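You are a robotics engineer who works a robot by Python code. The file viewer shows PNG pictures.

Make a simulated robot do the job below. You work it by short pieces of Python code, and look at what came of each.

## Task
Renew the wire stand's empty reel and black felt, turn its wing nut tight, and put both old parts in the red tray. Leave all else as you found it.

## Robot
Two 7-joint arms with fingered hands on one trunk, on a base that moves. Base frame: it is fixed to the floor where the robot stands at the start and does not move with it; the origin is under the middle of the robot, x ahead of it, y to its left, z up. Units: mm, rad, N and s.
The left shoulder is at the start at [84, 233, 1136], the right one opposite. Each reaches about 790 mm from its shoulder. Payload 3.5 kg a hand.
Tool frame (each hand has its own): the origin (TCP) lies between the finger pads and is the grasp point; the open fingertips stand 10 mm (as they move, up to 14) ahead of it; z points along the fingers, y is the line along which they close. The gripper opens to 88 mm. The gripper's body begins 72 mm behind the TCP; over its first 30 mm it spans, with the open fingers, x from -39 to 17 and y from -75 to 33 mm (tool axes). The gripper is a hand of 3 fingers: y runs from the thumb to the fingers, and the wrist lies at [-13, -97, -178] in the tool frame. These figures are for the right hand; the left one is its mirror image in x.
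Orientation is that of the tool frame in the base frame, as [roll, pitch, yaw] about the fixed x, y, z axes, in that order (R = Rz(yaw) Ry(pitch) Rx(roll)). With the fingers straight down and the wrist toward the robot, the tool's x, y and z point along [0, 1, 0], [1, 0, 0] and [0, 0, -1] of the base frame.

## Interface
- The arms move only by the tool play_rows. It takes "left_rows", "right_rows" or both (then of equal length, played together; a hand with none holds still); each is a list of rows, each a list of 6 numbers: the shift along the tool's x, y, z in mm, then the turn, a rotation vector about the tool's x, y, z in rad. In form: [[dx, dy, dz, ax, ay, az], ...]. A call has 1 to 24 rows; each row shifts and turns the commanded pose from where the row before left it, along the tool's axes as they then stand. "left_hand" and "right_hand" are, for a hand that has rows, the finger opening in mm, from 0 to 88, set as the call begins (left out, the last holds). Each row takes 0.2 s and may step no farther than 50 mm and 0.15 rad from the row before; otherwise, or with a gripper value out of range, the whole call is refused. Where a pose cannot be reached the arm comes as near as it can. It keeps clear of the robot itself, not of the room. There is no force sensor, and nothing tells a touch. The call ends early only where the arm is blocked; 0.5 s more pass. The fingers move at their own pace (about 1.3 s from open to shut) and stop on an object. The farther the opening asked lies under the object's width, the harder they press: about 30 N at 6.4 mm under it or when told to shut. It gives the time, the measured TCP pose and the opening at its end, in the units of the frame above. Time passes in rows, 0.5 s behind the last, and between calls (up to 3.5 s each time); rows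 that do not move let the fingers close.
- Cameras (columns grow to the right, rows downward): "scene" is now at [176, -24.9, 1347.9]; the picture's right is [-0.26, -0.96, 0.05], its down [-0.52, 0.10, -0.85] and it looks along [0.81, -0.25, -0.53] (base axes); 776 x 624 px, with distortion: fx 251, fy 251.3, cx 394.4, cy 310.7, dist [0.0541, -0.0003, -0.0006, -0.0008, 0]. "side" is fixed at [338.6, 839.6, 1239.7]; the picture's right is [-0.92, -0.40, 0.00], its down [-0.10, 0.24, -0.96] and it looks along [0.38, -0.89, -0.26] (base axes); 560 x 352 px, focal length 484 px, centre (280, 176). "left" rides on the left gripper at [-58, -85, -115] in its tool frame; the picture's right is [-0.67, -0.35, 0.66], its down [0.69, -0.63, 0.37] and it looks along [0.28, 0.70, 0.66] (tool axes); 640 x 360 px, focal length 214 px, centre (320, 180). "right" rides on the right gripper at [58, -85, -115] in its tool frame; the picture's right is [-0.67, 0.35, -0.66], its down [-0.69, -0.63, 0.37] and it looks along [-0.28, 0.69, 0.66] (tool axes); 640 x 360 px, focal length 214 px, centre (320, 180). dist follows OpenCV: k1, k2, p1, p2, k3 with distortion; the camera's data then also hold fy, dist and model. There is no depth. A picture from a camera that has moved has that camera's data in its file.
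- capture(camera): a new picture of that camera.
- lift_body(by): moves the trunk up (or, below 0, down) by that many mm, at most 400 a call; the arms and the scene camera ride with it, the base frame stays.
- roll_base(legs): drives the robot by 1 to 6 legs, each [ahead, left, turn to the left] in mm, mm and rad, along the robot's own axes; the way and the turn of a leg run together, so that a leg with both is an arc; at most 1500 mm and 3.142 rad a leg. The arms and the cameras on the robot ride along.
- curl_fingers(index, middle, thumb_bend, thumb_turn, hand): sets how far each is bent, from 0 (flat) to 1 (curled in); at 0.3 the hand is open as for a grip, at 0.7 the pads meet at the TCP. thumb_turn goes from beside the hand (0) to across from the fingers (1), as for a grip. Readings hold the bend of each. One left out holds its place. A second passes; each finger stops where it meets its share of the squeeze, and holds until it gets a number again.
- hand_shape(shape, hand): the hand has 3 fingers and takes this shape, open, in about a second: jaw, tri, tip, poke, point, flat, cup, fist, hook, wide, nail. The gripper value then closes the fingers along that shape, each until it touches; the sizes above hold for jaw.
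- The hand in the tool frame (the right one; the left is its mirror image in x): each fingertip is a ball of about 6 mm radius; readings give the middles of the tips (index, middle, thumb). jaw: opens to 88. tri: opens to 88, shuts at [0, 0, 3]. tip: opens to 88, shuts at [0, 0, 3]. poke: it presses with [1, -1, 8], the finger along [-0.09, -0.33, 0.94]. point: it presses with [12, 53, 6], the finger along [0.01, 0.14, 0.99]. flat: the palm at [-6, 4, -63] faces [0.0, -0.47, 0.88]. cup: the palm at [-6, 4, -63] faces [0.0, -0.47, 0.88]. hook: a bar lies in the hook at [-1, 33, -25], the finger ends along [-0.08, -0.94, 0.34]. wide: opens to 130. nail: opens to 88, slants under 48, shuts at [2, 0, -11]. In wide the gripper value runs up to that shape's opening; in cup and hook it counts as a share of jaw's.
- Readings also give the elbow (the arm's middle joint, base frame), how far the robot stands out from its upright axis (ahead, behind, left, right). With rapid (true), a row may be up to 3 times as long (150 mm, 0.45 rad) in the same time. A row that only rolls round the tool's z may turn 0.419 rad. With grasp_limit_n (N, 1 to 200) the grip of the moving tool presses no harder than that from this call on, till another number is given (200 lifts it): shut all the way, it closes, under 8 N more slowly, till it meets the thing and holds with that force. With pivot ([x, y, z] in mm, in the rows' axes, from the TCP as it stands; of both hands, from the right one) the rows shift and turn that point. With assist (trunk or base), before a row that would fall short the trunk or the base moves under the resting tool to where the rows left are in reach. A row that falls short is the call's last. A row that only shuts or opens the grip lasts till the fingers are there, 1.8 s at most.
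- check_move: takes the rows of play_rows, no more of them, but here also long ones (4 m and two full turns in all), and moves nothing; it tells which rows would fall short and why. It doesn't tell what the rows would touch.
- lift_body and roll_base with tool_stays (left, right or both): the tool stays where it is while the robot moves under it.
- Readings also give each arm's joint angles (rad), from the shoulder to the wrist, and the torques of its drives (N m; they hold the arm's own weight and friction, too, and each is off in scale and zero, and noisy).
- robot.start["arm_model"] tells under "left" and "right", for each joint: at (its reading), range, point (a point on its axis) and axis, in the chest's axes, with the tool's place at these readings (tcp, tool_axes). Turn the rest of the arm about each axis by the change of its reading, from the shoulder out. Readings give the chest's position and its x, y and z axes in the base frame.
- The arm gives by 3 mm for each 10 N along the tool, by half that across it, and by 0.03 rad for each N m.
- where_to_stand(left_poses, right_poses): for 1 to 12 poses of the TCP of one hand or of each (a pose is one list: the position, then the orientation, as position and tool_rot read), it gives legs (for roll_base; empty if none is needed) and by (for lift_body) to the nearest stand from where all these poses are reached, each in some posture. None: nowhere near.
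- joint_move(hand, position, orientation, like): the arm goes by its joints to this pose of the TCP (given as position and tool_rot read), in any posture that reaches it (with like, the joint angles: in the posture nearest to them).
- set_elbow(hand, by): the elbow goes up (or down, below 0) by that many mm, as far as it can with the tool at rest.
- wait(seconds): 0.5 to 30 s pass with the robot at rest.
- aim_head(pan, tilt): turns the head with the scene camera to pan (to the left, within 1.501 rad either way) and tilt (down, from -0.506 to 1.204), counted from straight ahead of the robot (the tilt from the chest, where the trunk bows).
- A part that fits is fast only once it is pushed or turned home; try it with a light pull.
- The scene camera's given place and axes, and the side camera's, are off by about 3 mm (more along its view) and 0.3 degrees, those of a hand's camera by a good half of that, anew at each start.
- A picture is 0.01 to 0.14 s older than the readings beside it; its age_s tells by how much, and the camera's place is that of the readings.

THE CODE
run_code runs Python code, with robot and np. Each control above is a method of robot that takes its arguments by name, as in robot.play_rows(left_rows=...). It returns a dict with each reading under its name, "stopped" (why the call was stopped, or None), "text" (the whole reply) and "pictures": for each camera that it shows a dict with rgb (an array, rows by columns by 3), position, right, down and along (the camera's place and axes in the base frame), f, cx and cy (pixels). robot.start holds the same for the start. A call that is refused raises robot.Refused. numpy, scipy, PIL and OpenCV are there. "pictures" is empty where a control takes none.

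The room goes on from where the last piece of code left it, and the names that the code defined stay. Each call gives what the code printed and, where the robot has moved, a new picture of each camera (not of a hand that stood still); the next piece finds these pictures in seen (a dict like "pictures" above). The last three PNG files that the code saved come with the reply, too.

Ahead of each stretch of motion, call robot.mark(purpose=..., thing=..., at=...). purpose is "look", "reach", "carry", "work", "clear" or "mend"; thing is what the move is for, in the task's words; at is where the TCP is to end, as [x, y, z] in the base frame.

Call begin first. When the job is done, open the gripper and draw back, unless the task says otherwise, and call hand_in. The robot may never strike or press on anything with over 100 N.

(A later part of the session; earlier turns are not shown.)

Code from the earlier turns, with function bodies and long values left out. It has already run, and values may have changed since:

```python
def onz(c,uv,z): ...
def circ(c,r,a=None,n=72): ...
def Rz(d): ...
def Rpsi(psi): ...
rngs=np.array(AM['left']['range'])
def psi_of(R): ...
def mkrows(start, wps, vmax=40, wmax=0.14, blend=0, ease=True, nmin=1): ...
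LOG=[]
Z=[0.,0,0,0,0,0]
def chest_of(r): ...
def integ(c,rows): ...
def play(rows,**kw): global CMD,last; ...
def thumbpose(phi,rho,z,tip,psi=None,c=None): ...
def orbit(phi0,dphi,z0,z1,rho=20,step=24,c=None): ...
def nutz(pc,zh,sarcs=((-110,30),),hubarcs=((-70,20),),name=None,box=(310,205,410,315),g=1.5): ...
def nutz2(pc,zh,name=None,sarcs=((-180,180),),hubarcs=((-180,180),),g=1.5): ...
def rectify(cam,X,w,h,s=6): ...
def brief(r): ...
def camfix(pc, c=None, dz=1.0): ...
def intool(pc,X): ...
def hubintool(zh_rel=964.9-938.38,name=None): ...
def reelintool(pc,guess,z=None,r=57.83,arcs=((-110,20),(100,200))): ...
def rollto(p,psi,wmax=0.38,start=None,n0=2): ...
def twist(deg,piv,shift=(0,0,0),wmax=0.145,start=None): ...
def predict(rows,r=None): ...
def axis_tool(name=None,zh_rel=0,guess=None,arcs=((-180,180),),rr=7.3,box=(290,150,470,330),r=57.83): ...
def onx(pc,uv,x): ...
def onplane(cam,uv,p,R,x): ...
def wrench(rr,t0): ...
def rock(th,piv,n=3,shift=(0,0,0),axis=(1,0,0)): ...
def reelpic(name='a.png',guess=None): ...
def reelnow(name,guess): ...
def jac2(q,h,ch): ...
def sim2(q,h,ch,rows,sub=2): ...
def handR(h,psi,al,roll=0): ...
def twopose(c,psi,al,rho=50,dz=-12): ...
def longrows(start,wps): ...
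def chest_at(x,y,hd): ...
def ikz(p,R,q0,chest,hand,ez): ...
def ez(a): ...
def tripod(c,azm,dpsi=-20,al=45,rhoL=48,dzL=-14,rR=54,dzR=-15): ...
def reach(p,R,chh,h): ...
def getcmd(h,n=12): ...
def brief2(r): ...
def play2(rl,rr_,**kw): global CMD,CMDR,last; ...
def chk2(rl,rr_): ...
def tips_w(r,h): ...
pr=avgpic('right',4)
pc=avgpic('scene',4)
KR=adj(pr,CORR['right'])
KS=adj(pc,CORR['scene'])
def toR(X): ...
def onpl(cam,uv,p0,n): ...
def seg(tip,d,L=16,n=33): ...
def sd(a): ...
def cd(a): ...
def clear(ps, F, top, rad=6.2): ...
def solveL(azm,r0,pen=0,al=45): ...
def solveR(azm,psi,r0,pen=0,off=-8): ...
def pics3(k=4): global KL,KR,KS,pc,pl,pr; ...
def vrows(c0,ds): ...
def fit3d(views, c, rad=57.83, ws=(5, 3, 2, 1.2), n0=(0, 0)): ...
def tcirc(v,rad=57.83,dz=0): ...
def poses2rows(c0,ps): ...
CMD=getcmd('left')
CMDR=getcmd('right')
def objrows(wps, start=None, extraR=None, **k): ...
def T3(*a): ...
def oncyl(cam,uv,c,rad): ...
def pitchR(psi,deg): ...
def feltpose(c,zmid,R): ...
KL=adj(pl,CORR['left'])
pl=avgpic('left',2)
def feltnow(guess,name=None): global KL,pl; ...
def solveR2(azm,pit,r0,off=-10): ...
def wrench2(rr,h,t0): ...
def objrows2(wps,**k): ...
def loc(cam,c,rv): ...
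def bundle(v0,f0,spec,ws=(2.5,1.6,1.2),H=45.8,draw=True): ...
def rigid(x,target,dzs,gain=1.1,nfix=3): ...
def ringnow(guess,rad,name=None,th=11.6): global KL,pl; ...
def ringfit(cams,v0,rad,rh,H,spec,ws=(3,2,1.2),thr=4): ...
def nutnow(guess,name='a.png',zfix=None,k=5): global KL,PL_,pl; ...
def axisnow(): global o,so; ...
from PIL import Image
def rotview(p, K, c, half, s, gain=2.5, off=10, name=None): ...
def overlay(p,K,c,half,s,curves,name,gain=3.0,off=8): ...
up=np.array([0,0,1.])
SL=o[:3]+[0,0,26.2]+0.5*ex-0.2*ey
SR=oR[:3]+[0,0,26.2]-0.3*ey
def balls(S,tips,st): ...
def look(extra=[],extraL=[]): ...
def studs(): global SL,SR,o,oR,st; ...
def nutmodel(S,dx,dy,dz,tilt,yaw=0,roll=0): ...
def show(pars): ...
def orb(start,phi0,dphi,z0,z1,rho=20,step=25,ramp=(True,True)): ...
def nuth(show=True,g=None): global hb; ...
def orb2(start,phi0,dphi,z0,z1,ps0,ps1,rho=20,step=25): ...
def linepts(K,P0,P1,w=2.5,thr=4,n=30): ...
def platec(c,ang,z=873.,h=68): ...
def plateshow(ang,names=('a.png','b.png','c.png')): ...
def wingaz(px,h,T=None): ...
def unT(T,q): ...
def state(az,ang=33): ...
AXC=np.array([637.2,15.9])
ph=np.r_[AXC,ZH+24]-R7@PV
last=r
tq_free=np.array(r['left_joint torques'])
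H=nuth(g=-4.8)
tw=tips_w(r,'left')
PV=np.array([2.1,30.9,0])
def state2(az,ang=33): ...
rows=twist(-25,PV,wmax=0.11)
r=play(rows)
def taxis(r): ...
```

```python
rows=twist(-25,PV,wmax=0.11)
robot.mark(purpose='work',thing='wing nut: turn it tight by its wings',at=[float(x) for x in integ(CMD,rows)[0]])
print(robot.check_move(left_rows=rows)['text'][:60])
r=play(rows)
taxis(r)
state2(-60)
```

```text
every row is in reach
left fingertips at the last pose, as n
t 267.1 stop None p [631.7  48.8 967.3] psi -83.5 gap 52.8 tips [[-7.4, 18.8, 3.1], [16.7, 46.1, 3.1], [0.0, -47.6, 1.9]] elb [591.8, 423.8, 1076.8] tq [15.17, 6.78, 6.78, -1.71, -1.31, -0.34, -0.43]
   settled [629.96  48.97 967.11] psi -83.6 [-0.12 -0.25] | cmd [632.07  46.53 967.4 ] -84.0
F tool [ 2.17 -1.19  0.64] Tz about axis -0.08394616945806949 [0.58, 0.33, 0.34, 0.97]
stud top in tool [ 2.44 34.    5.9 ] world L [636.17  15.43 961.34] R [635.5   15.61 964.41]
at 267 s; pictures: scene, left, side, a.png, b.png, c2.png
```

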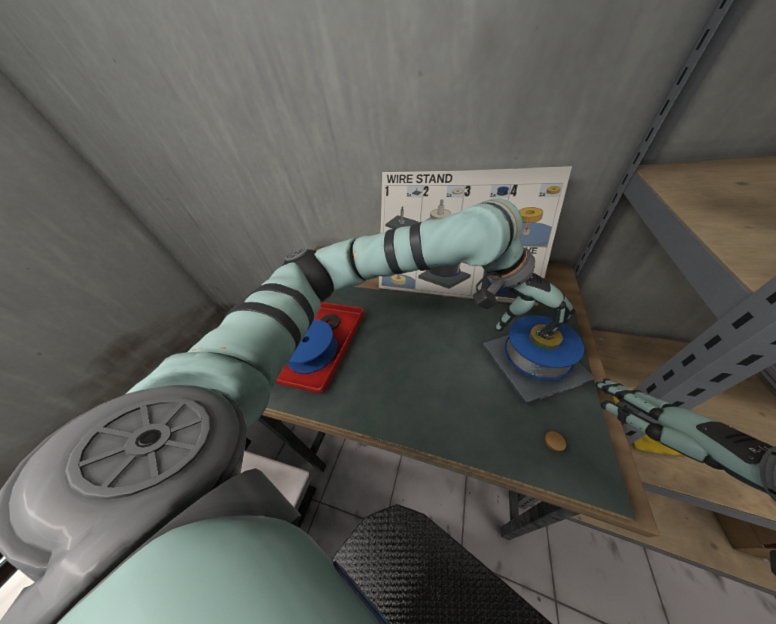

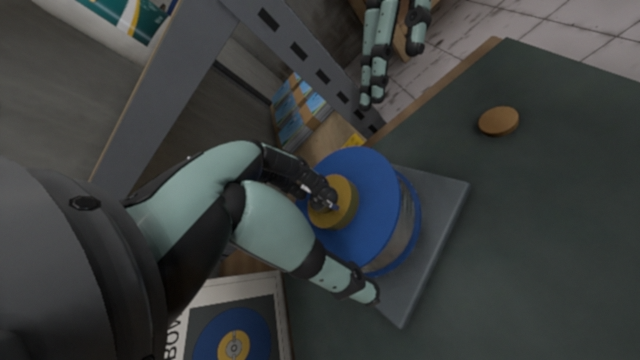

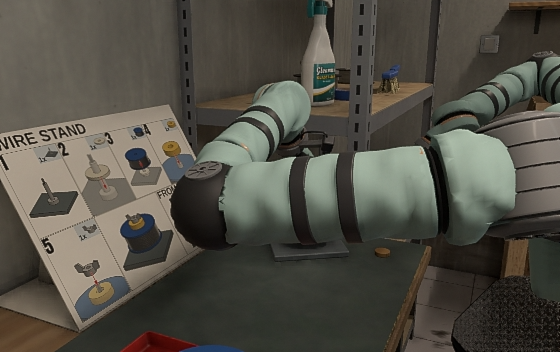

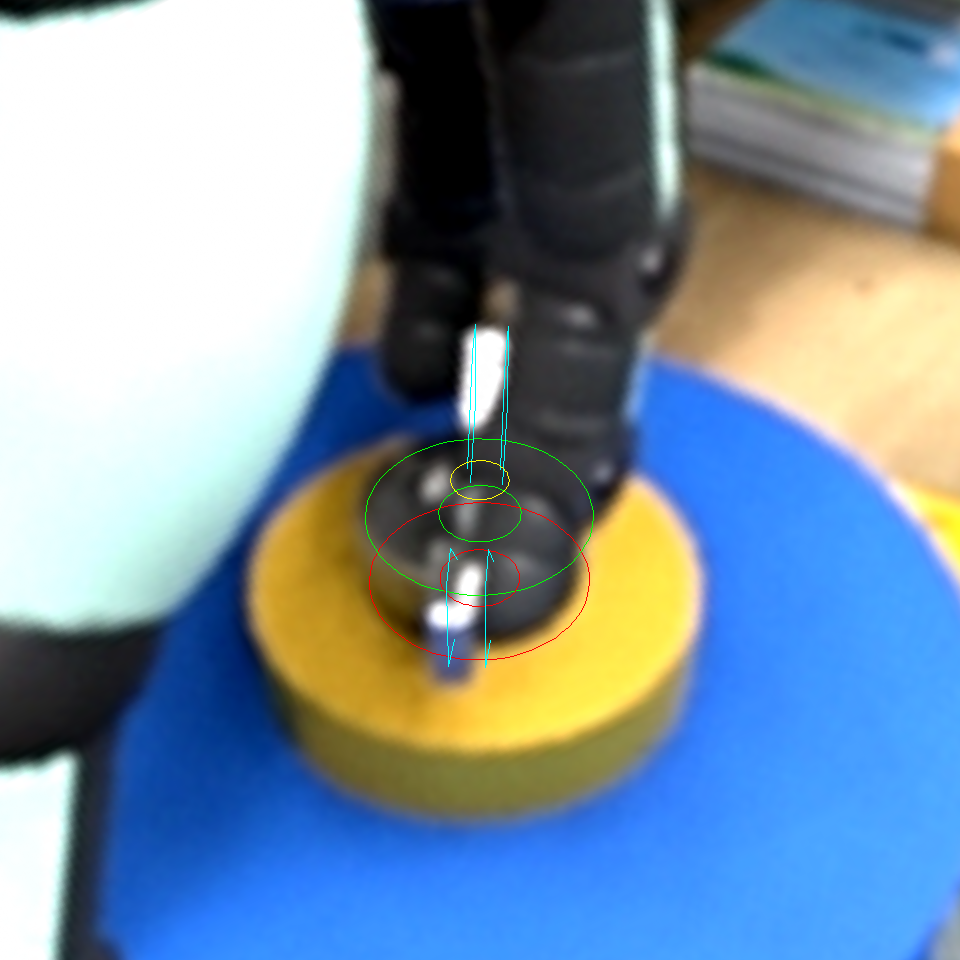

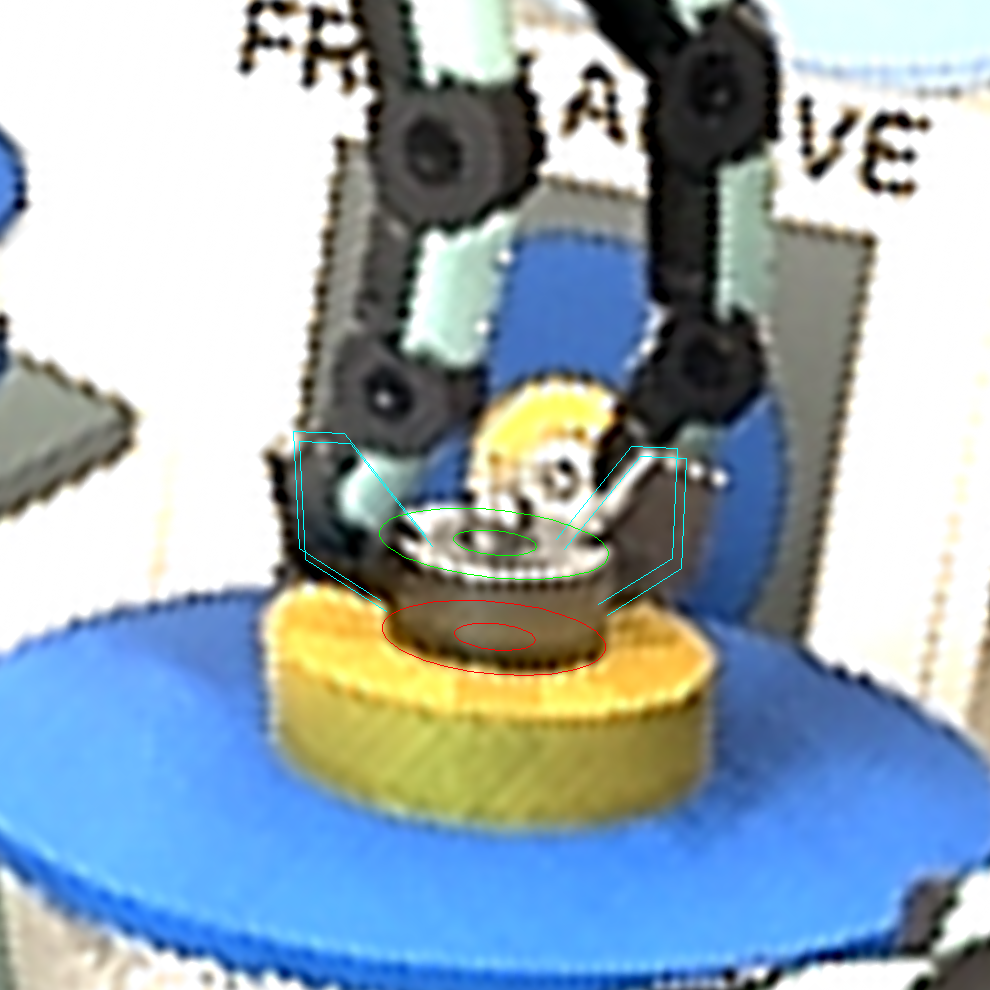

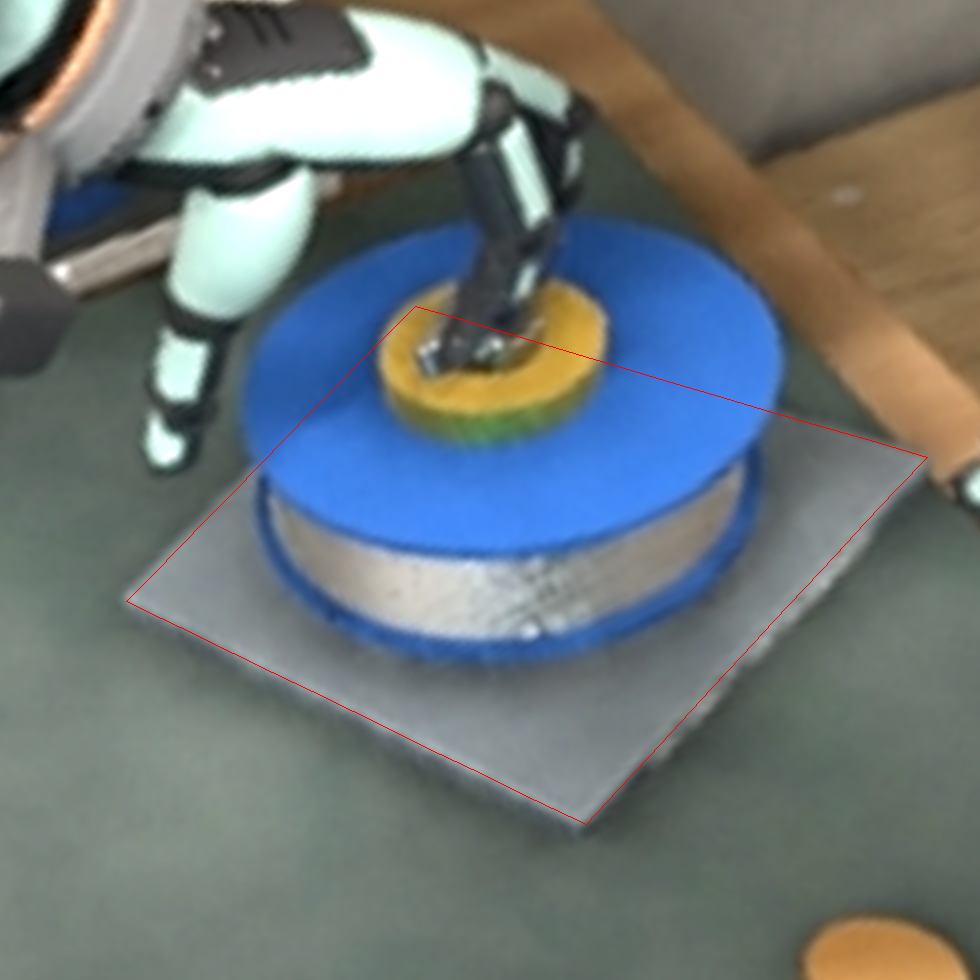

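```python
im,T=rotview(pl,KL,SL,60,8)
def wing2(T,a,b):
    A=onz(KL,unT(T,a),SL[2]+4.8);B=onz(KL,unT(T,b),SL[2]+4.8);d=B-A;print('wing azimuth',np.degrees(np.arctan2(d[1],d[0])),'span',np.linalg.norm(d))
wing2(T,[450,612],[487,335])
pl_prev,pc_prev,pr_prev,KL_prev=pl,pc,pr,KL
rows=twist(-14,PV,wmax=0.08)
robot.mark(purpose='work',thing='wing nut: turn it tight by its wings',at=[float(x) for x in integ(CMD,rows)[0]])
r=play(rows)
taxis(r)
state2(-61)
```

```text
wing azimuth -61.13284890990868 span 41.56244602305996
t 268.6 stop None p [637.3  48.6 968.3] psi -97.3 gap 54.4 tips [[-7.1, 20.9, 3.8], [20.2, 44.3, 3.2], [0.0, -47.6, 1.9]] elb [590.4, 414.2, 1071.9] tq [16.21, 7.19, 7.23, -1.92, -1.51, -0.17, -0.66]
   settled [635.83  48.48 967.91] psi -97.3 [-0.27 -0.51] | cmd [639.61  46.92 967.4 ] -98.0
F tool [ 3.57 -0.71 -0.41] Tz about axis -0.17338067275263386 [0.56, 0.34, 0.34, 0.97]
stud top in tool [ 4.31 32.85  4.99] world L [635.89  15.31 963.21] R [635.59  15.96 964.47]
at 269 s; pictures: scene, left, side, a.png, b.png, c2.png
```

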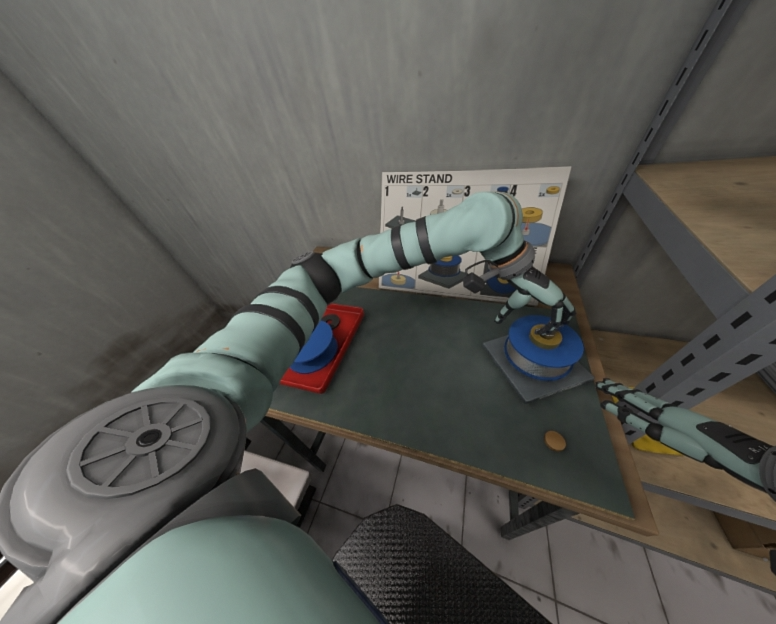

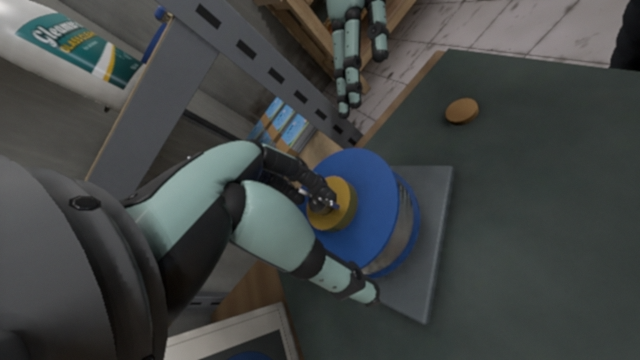

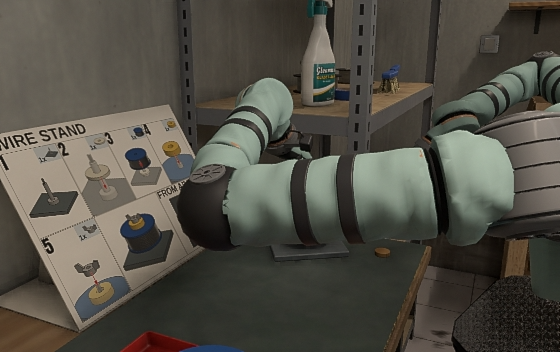

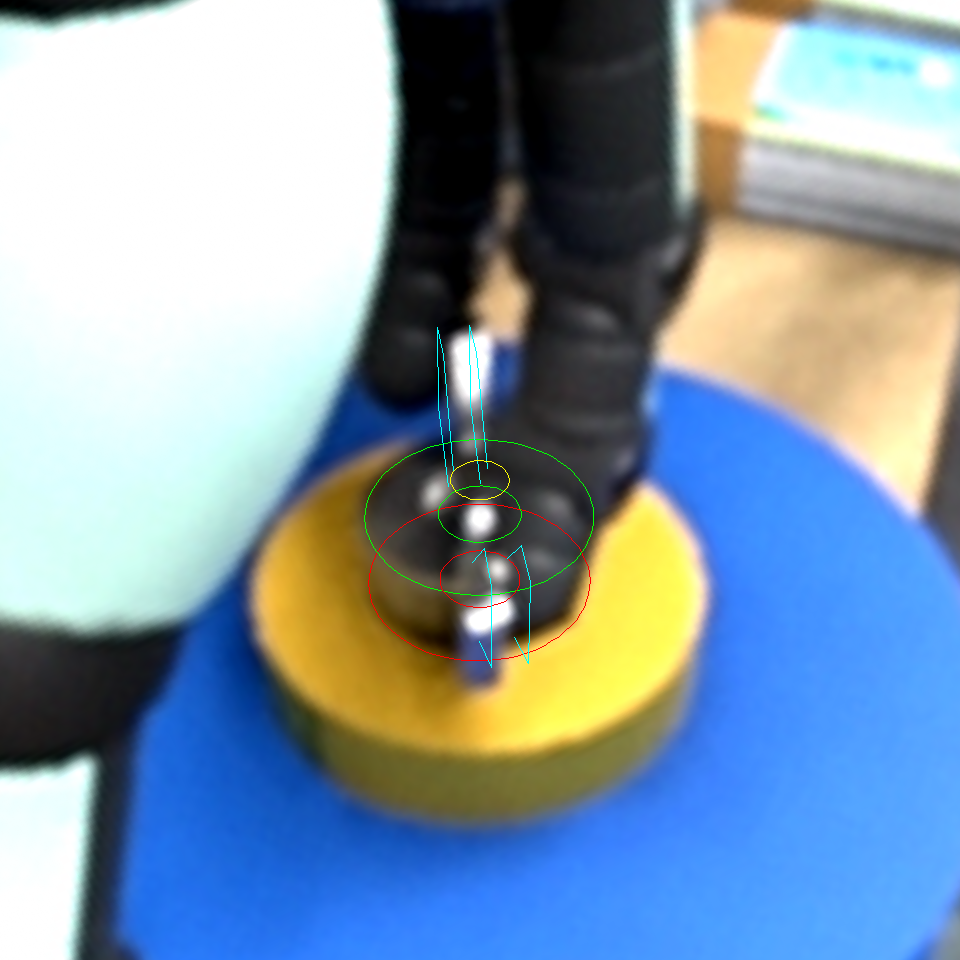

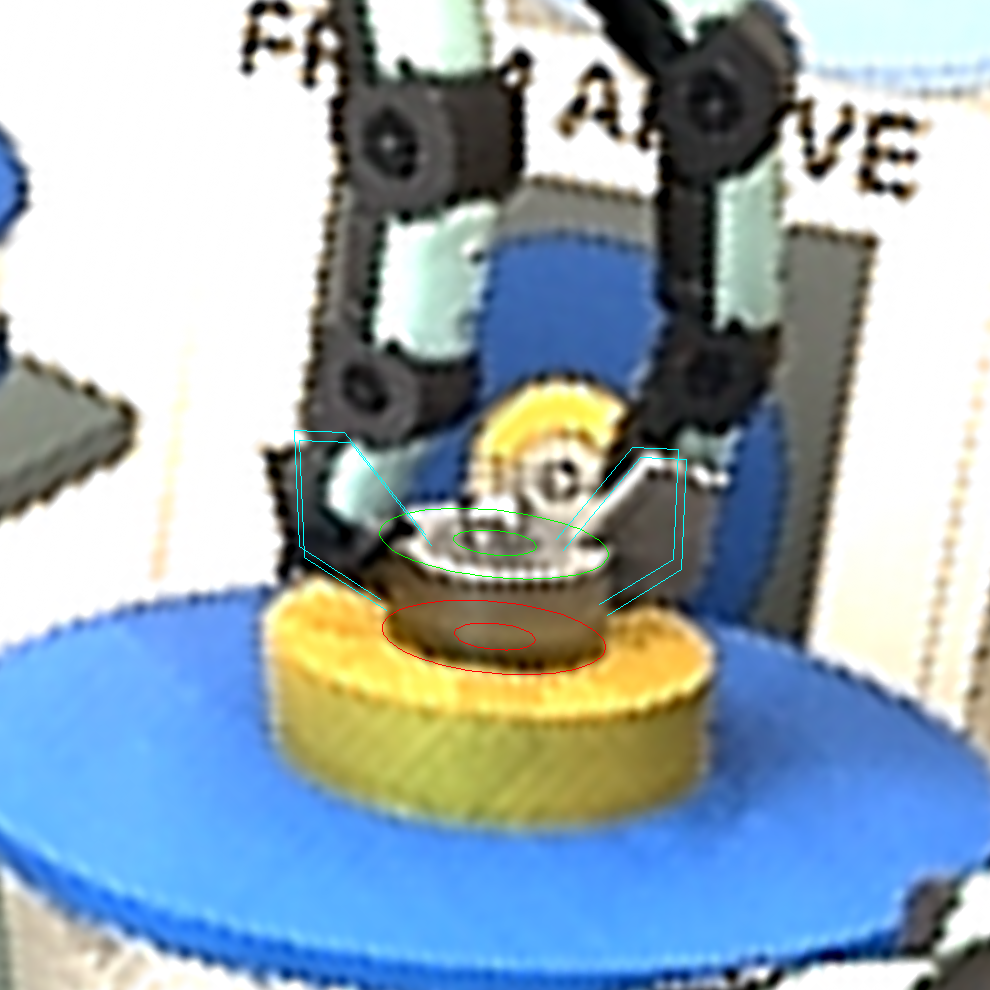

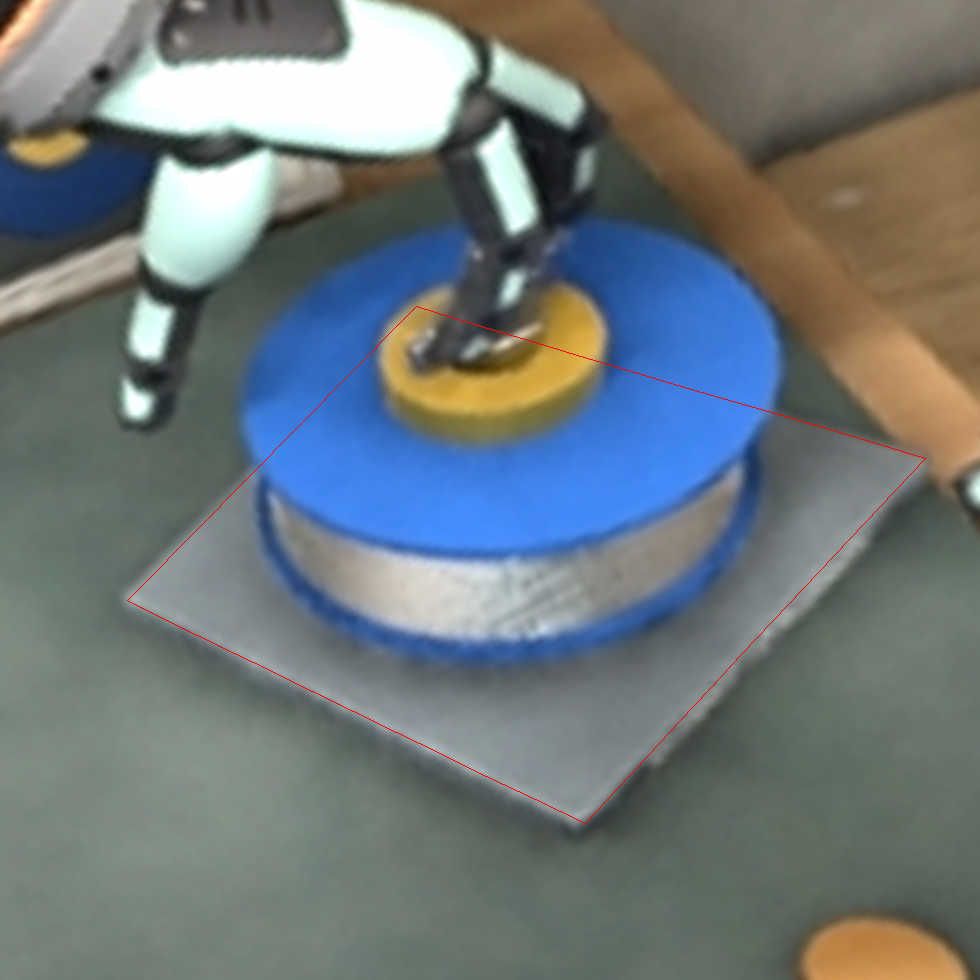

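```python
im,T=rotview(pl,KL,SL,60,8);wing2(T,[484,618],[470,337])
rows=twist(41,PV,wmax=0.145)
c1=integ(CMD,rows)
rows+=[[0,0,-6,0,0,0],[0,0,-10,0,0,0],[0,0,-6,0,0,0]]
robot.mark(purpose='clear',thing='wing nut',at=[float(x) for x in integ(CMD,rows)[0]])
r=play(rows)
print(r['left_bend'])
tq_free=np.array(r['left_joint torques'])
state2(-67)
```

```text
wing azimuth -67.29775466905511 span 41.96976364297575
t 270.9 stop None p [619.6  41.5 989. ] psi -57.2 gap 44.5 tips [[-1.6, 11.2, 0.2], [9.3, 48.1, 2.6], [0.0, -47.6, 1.9]] elb [593.2, 412.0, 1111.5] tq [13.66, 5.17, 6.59, -0.75, -0.1, 0.1, -0.03]
   settled [620.25  42.27 988.74] psi -57.1 [0.07 0.11] | cmd [618.8   40.79 989.4 ] -57.0
[0.69, 0.32, 0.34, 0.97]
stud top in tool [ 1.8  31.63 24.62] world L [638.99  16.76 964.09] R [638.19  17.22 963.58]
at 271 s; pictures: scene, left, side, a.png, b.png, c2.png
```

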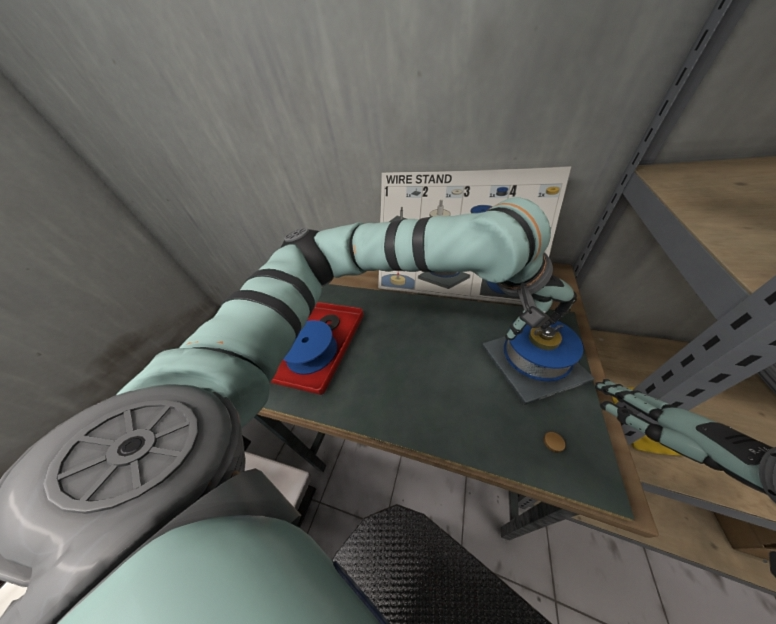

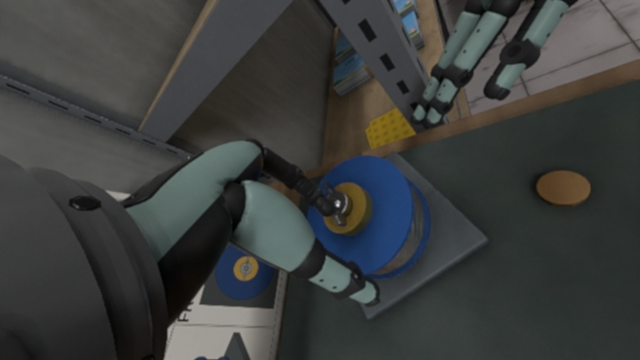

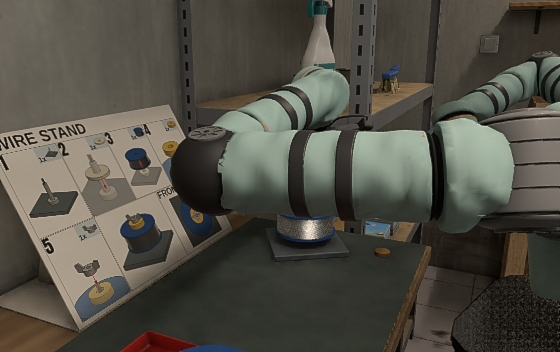

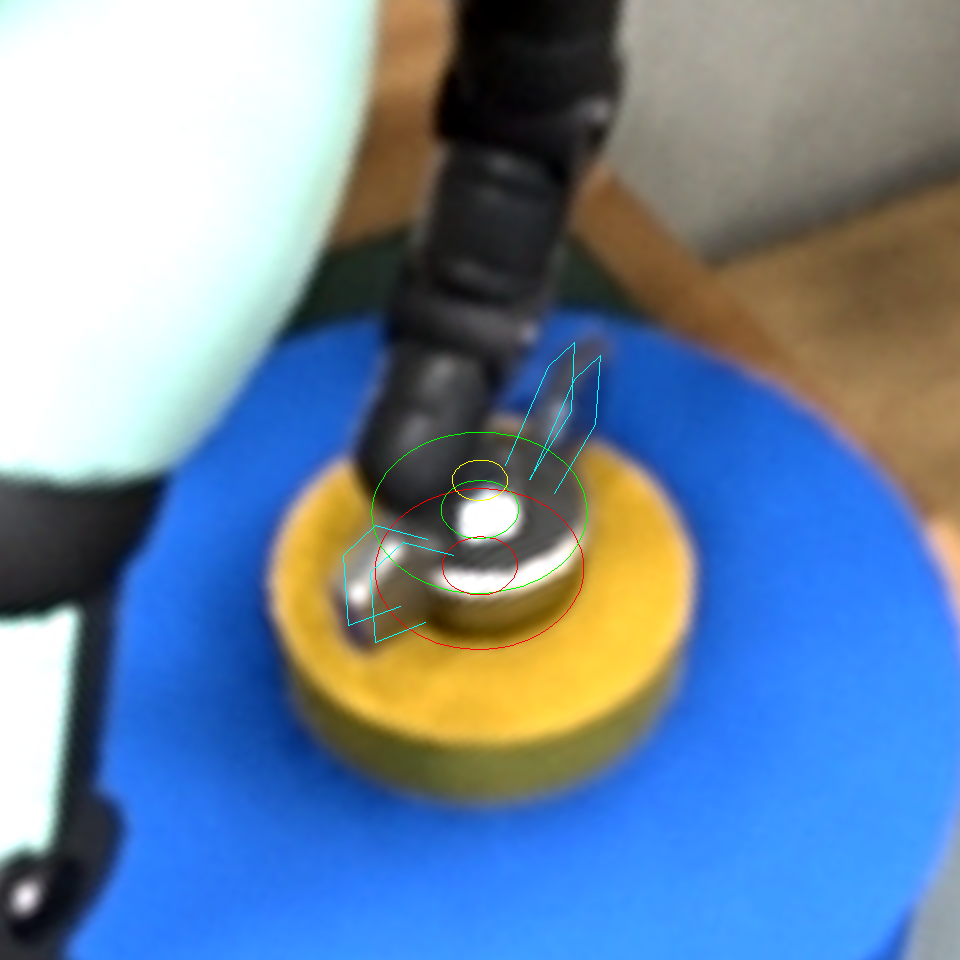

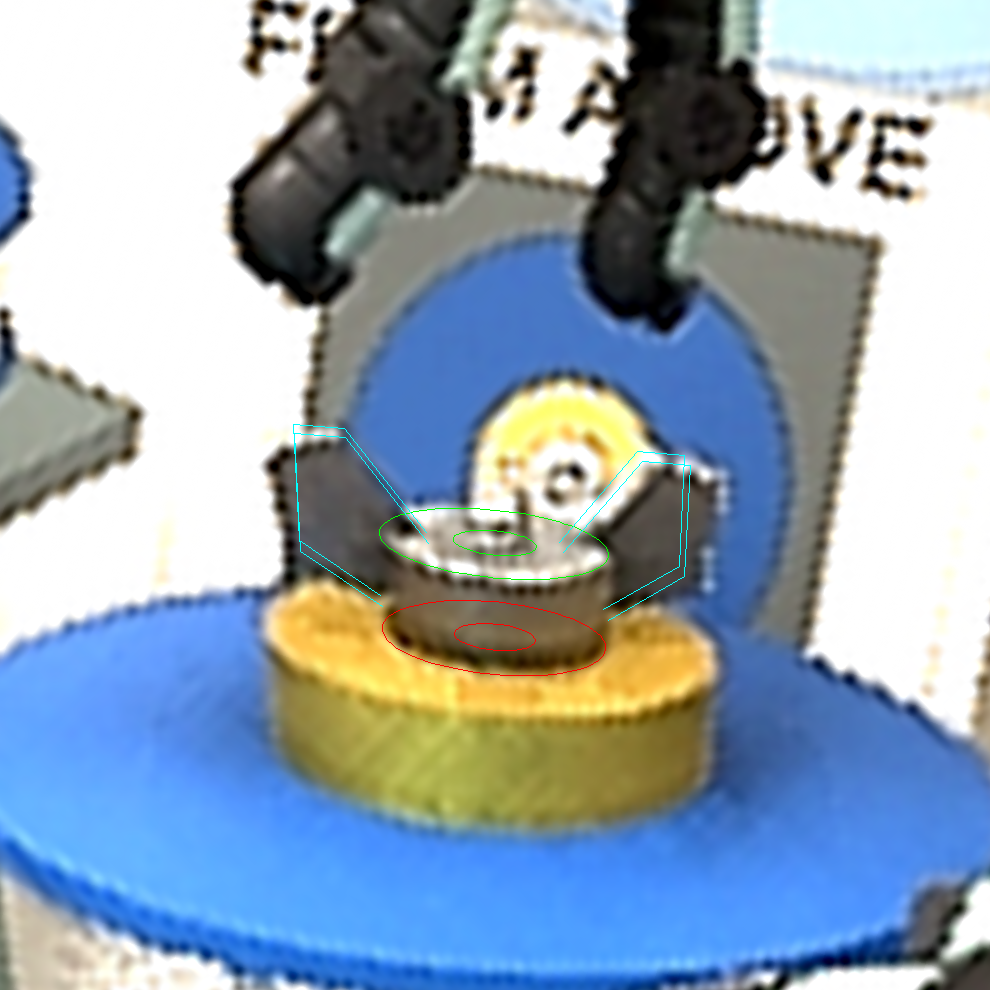

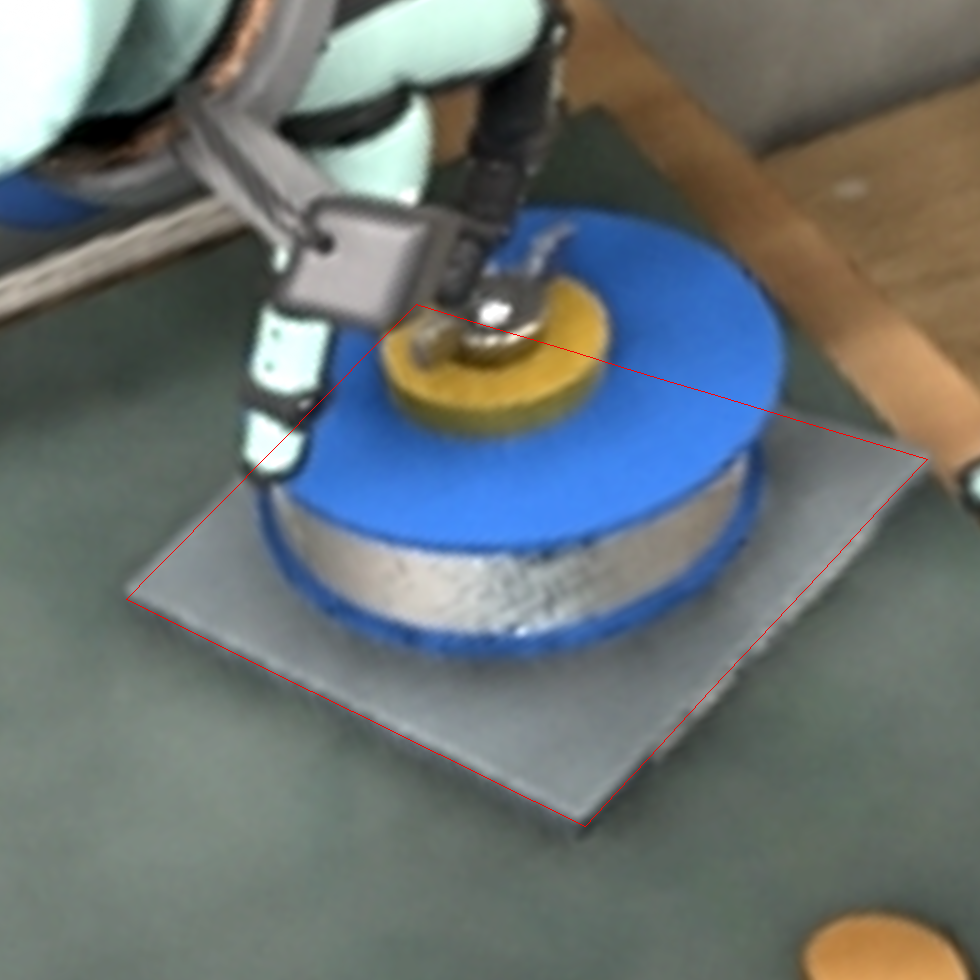

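```python
C0=np.array([637.2,16.2]);A0=33.0;C1=np.array([635.2,-4.5]);A1=-1.7
def plate_at(t):
    d=np.radians(A1-A0);Rm=Rz(A1-A0)[:2,:2];P=np.linalg.solve(np.eye(2)-Rm,C1-Rm@C0)
    return P+Rz((A1-A0)*t)[:2,:2]@(C0-P),A0+(A1-A0)*t
def onplate(t,q,z):
    c,a=plate_at(t);return np.r_[c+Rz(a)[:2,:2]@np.array(q,float),z]
TL=np.array([-5,6,3.]);TR=np.array([-9,86,-13.])
RR0=CMDR[1].copy()
def Lpose(t,out=0,z=870.3,al=-53):
    c,a=plate_at(t);R=Rpsi(a-90-22);return (onplate(t,[68+5.5+out,al],z)-R@TL,R)
def Rpose(t,out=0,z=870.0,yaw=0,al=53):
    R=Rz(yaw)@RR0;return (onplate(t,[-68-5.5-out,al],z)-R@TR,R)
for t in(0,.5,1):print(plate_at(t),Lpose(t)[0],psi_of(Lpose(t)[1]),onplate(t,[-73.5,53],870),Rpose(t)[0])
hl=Lpose(0,7);hr=Rpose(0,7)
rl,_=mkrows(CMD,[(hl[0]+[0,0,114],hl[1]),(hl[0]+[0,0,30],hl[1]),(hl[0]+[0,0,4],hl[1],2.0)],vmax=35,blend=1.0)
rr_,_=mkrows(CMDR,[(hr[0]+[-6,-6,25],hr[1]),(hr[0]+[0,0,3],hr[1],1.5)],vmax=14,blend=1.0)
print(len(rl),len(rr_))
ts=np.linspace(0,1,9)[1:]
pushl=poses2rows(integ(CMD,rl),[Lpose(0)]+[Lpose(t) for t in ts]);pushr=poses2rows(integ(CMDR,rr_),[Rpose(0)]+[Rpose(t) for t in ts])
n=max(len(rl),len(rr_));RL=rl+[Z]*(n-len(rl))+pushl;RRw=rr_+[Z]*(n-len(rr_))+pushr
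print(robot.check_move(left_rows=RL,right_rows=RRw)['text'])
predict(RL)
```

```text
(array([637.2,  16.2]), 33.0) [731.47  18.63 873.3 ] -79.0 [546.69  20.62 870.  ] [463.77  -1.77 853.63]
(array([637.78,   5.7 ]), 15.649999999999999) [728.48 -20.1  873.3 ] -96.35 [552.71  36.91 870.  ] [469.78  14.51 853.63]
(array([635.2,  -4.5]), -1.7000000000000028) [714.09 -56.17 873.3 ] -113.7 [563.3   50.66 870.  ] [480.38  28.27 853.63]
9 10
right hand would fall short: row 7, 10, 13 (row 7: joint 4, 5 at its end (1 is at the shoulder); short by 10.0 mm and 0.0 rad; another posture of the arm reaches the last pose; with assist the robot looks for a place from which the rows are in reach)
left fingertips at the last pose, as now bent (base frame): [[708.0, -65.0, 873.0], [703.0, -103.0, 870.0], [734.0, -12.0, 871.0]]
right fingertips at the last pose, as now bent (base frame): [[551.0, 65.0, 879.0], [564.0, 51.0, 871.0], [511.0, 74.0, 898.0]]
elbow z [1106. 1098. 1094. 1088. 1077. 1060. 1046. 1035. 1031. 1031. 1028. 1029. 1031. 1033. 1036. 1040. 1046. 1052. 1062.] end [ 558.  231. 1062.] 
 q end [ 1.49  0.21 -0.77  0.56  2.04 -1.58 -0.72] min margin [1.48 0.61 1.61 0.53 0.82 1.29 1.92]
at 271 s; pictures: scene, side
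```

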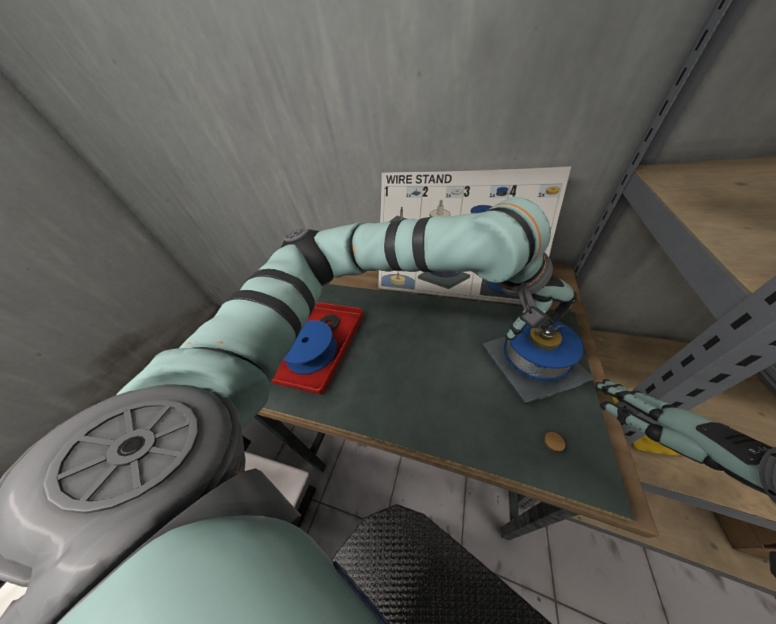

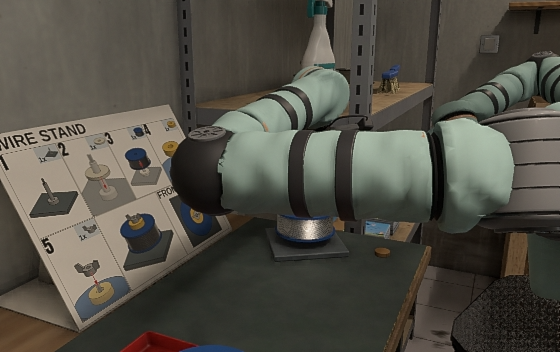

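```python
print(psi_of(RR0),RR0)
def Rp(t,R,out=0,z=870.0,al=53): return (onplate(t,[-68-5.5-out,al],z)-R@TR,R)
for psi,pit in[(22,4),(22,-15),(22,15),(35,-4),(35,-15),(35,10),(48,-4),(48,-15),(48,10),(35,-25)]:
    R=pitchR(psi,pit);hr=Rp(0,R,7)
    rr_,_=mkrows(CMDR,[(hr[0]+[-4,-4,25],hr[1]),(hr[0],hr[1],1.5)],vmax=14,blend=1.0)
    rows=rr_+poses2rows(hr,[Rp(0,R)]+[Rp(t,R) for t in ts])
    tx=robot.check_move(right_rows=rows[:24])['text'].split('\n')[0][:110]
    o_=sim2(last['right_joint angles'],'right',chest_of(last),rows,sub=1);Q=np.array([x[0] for x in o_])
    tips=[hr[0]+R@np.array(t) for t in([9,81,-20],[33.5,47,-39],[-13,-97,-178],[58,-85,-115])]
    print(psi,pit,tx,'| marg',np.minimum(Q-rngs[:,0],rngs[:,1]-Q).min(0).round(2),'idx z %.0f thumb z %.0f'%(tips[0][2],tips[1][2]),'wrist',tips[2].round(),'cam',tips[3].round())
```

```text
21.66932601013925 [[-0.37  0.93  0.02]
 [ 0.93  0.37  0.07]
 [ 0.06  0.05 -1.  ]]
22 4 every row is in reach | marg [1.35 1.19 0.95 0.01 0.08 1.54 0.66] idx z 877 thumb z 899 wrist [ 384.  -51. 1047.] cam [364.  18. 984.]
22 -15 right hand would fall short: row 5, 6, 7, 8, 9, 10, 13, 17, 19 (row 5: joint 4, 5 at its end (1 is at the shou | marg [ 1.4   1.18  0.98 -0.06 -0.58  1.53  0.69] idx z 875 thumb z 885 wrist [339. -69. 982.] cam [338.   7. 924.]
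22 15 every row is in reach | marg [1.21 1.2  0.95 0.06 0.43 1.56 0.64] idx z 878 thumb z 905 wrist [ 418.  -37. 1077.] cam [ 387.   27. 1013.]
35 -4 every row is in reach | marg [1.39 1.18 0.97 0.03 0.06 1.88 0.64] idx z 877 thumb z 893 wrist [ 384.  -98. 1022.] cam [357. -30. 960.]
35 -15 right hand would fall short: row 16 (row 16: joint 5, 7 at its end (1 is at the shoulder); short by 5.0 mm and | marg [ 1.41  1.18  1.04  0.02 -0.28  1.98  0.67] idx z 875 thumb z 885 wrist [ 363. -112.  982.] cam [345. -38. 924.]
35 10 every row is in reach | marg [1.26 1.19 0.93 0.07 0.44 1.77 0.44] idx z 878 thumb z 902 wrist [ 419.  -73. 1064.] cam [ 379.  -15. 1000.]
48 -4 every row is in reach | marg [1.39 1.18 0.9  0.07 0.43 2.01 0.24] idx z 877 thumb z 893 wrist [ 414. -130. 1022.] cam [372. -70. 960.]
48 -15 every row is in reach | marg [1.41 1.17 0.96 0.06 0.15 2.02 0.47] idx z 875 thumb z 885 wrist [ 397. -149.  982.] cam [363. -81. 924.]
48 10 every row is in reach | marg [1.22 1.19 0.88 0.08 0.48 1.96 0.05] idx z 878 thumb z 902 wrist [ 442.  -99. 1064.] cam [ 390.  -50. 1000.]
35 -25 right hand would fall short: row 15, 18 (row 15: joint 5, 7 at its end (1 is at the shoulder); short by 5.0 mm | marg [ 1.42  1.17  1.04  0.02 -0.59  1.99  0.68] idx z 874 thumb z 877 wrist [ 350. -122.  942.] cam [340. -42. 890.]
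at 271 s; pictures: scene, side
```

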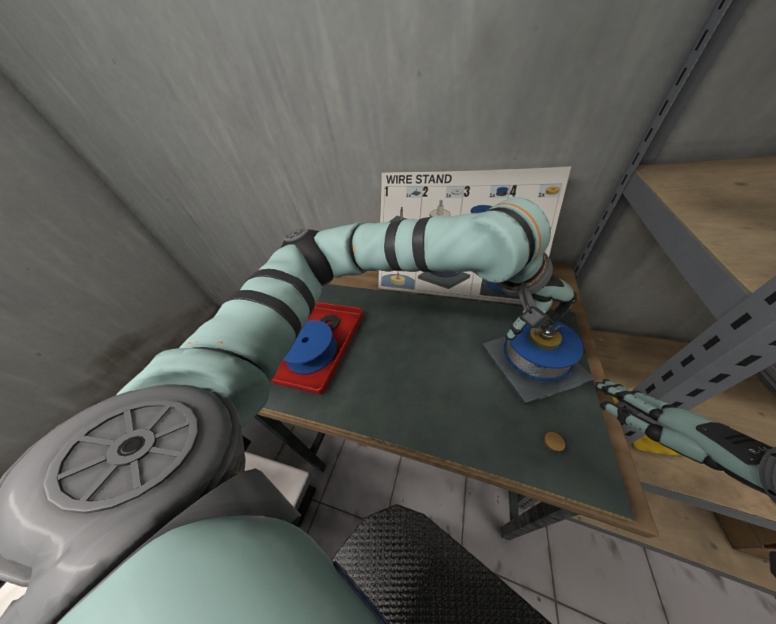

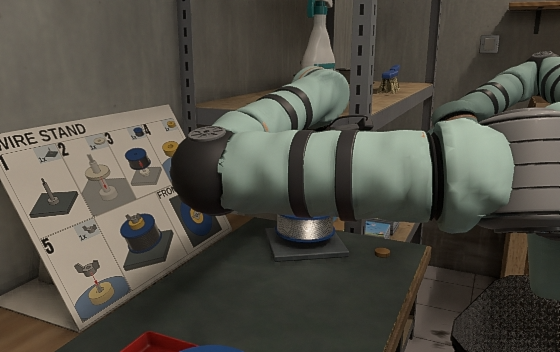

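```python
RRp=pitchR(30,7)
hl=Lpose(0,7);hr=Rp(0,RRp,7)
rl,_=mkrows(CMD,[(hl[0]+[4,2,116],hl[1],1.25),(hl[0]+[0,0,30],hl[1]),(hl[0]+[0,0,4],hl[1],2.0)],vmax=30,blend=0.9)
rr_,_=mkrows(CMDR,[(hr[0]+[-4,-4,25],hr[1]),(hr[0]+[0,0,4],hr[1],1.5)],vmax=14,blend=1.0)
P=np.array([integ(CMD,rl[:i+1])[0] for i in range(len(rl))]);print(np.c_[P,np.linalg.norm(P[:,:2]-C0,axis=1)].round())
chk=robot.check_move(left_rows=rl+[Z]*max(0,len(rr_)-len(rl)),right_rows=rr_+[Z]*max(0,len(rl)-len(rr_)))['text'];print(len(rl),len(rr_),chk)
if chk.startswith('every row'):
    robot.mark(purpose='mend',thing='wire stand: turn it back to its first place',at=[float(x) for x in hl[0]+[0,0,4]])
    r=play2(rl,rr_,left_hand=0,grasp_limit_n=15)
    tqL=np.array(r['left_joint torques']);tqR=np.array(r['right_joint torques'])
    print(tips_w(r,'left'),tips_w(r,'right'))
```

```text
[[630.  39. 989.  24.]
 [654.  36. 989.  26.]
 [677.  33. 989.  43.]
 [700.  30. 989.  64.]
 [723.  27. 989.  86.]
 [737.  25. 978. 100.]
 [740.  24. 954. 103.]
 [738.  23. 925. 101.]
 [738.  23. 901. 101.]
 [737.  22. 885. 100.]
 [737.  22. 877. 100.]]
11 9 every row is in reach
left fingertips at the last pose, as now bent (base frame): [[738.0, 12.0, 877.0], [756.0, -23.0, 874.0], [729.0, 70.0, 875.0]]
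right fingertips at the last pose, as now bent (base frame): [[528.0, 31.0, 883.0], [542.0, 17.0, 874.0], [489.0, 36.0, 906.0]]
t 274.2 stop None
  left p [737.   22.1 878.2] cmd [737.34  22.44 877.3 ] rot err [-0.11  0.39 -0.06] gap 0.0 tips [[-4.7, 3.5, 3.7], [8.6, 4.0, 3.0], [1.4, -3.4, 1.3]] 
     q [1.262, 0.621, -0.859, 1.299, 1.696, -1.272, 0.073] elb [582.3, 367.5, 1033.2] tq [16.62, 5.12, 5.87, 1.43, 0.19, 0.17, -0.01]
  right p [461.  -19.2 872.4] cmd [461.03 -18.87 871.58] rot err [-0.25  0.08 -0.02] gap 80.6 tips [[9.1, 81.1, -20.6], [-9.5, 86.7, -12.4], [33.5, 47.1, -39.4]] 
     q [1.646, 1.072, -1.639, 2.416, -2.536, 1.103, -2.353] elb [318.6, -321.6, 1161.6] tq [10.65, 3.95, 4.18, 0.11, -0.24, 0.03, -0.09]
[[733.03  17.76 874.54]
 [746.18  19.8  875.14]
 [737.72  25.7  876.89]] [[528.37  30.2  882.65]
 [541.6   16.33 873.87]
 [488.96  35.72 905.49]]
at 274 s; pictures: scene, right, left, side
```

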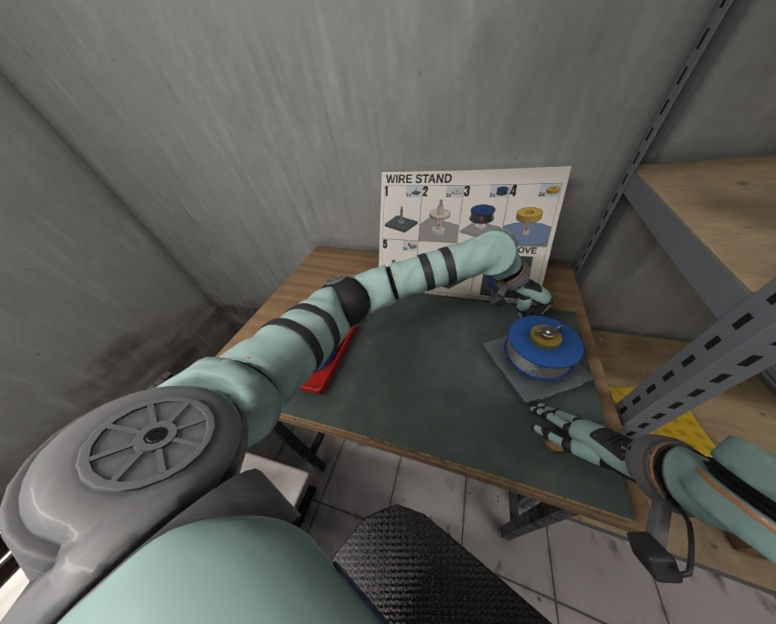

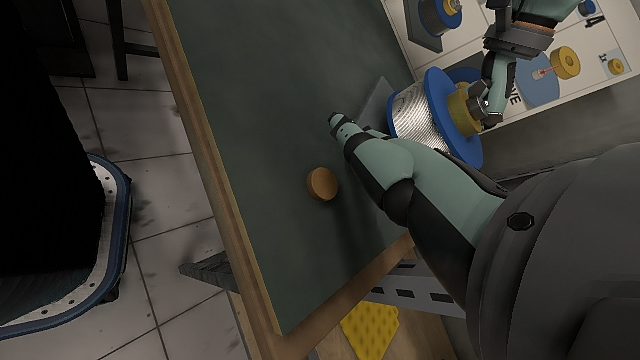

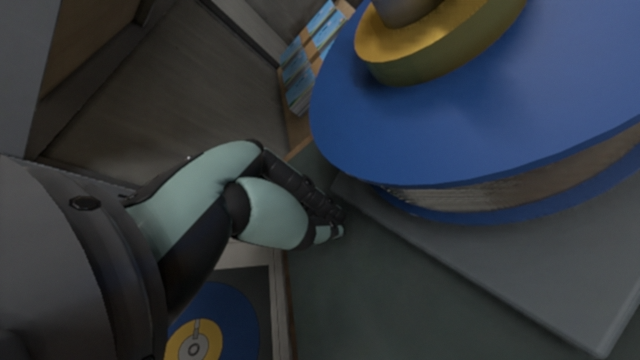

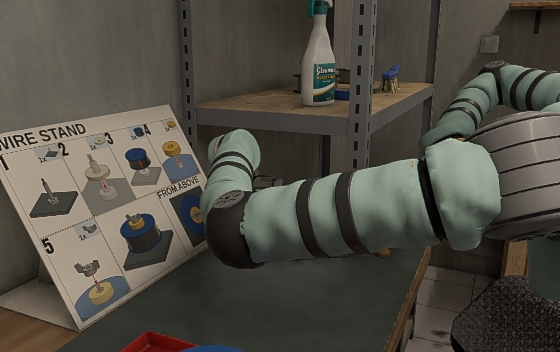

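```python
pics3(5)
def dense(P): return np.vstack([np.linspace(P[i],P[i+1],12) for i in range(len(P)-1)])
def ballc(K,c,r=5.5):
    d=c-K['position'];d/=np.linalg.norm(d);u=np.cross(d,up);u/=np.linalg.norm(u);v=np.cross(d,u);a=np.linspace(0,6.3,30);return c+r*np.outer(np.cos(a),u)+r*np.outer(np.sin(a),v)
pp=[(dense(platec(C0,A0,873.)),'red'),(dense(platec(C0,A0,862.5)),'orange')]
tl=tips_w(last,'left');tr=tips_w(last,'right')
overlay(pl,KL,[715,25,873],110,4.5,pp+[(ballc(KL,t),'yellow') for t in tl],'a.png',gain=3.5,off=12)
overlay(pr,KR,[550,25,873],60,8,pp+[(ballc(KR,t),'yellow') for t in tr],'b.png',gain=3,off=5)
overlay(pc,KS,[560,20,873],50,10,pp+[(ballc(KS,t),'yellow') for t in tr],'c.png',gain=2.5,off=5);
```

```text
at 274 s; pictures: a.png, b.png, c.png
```

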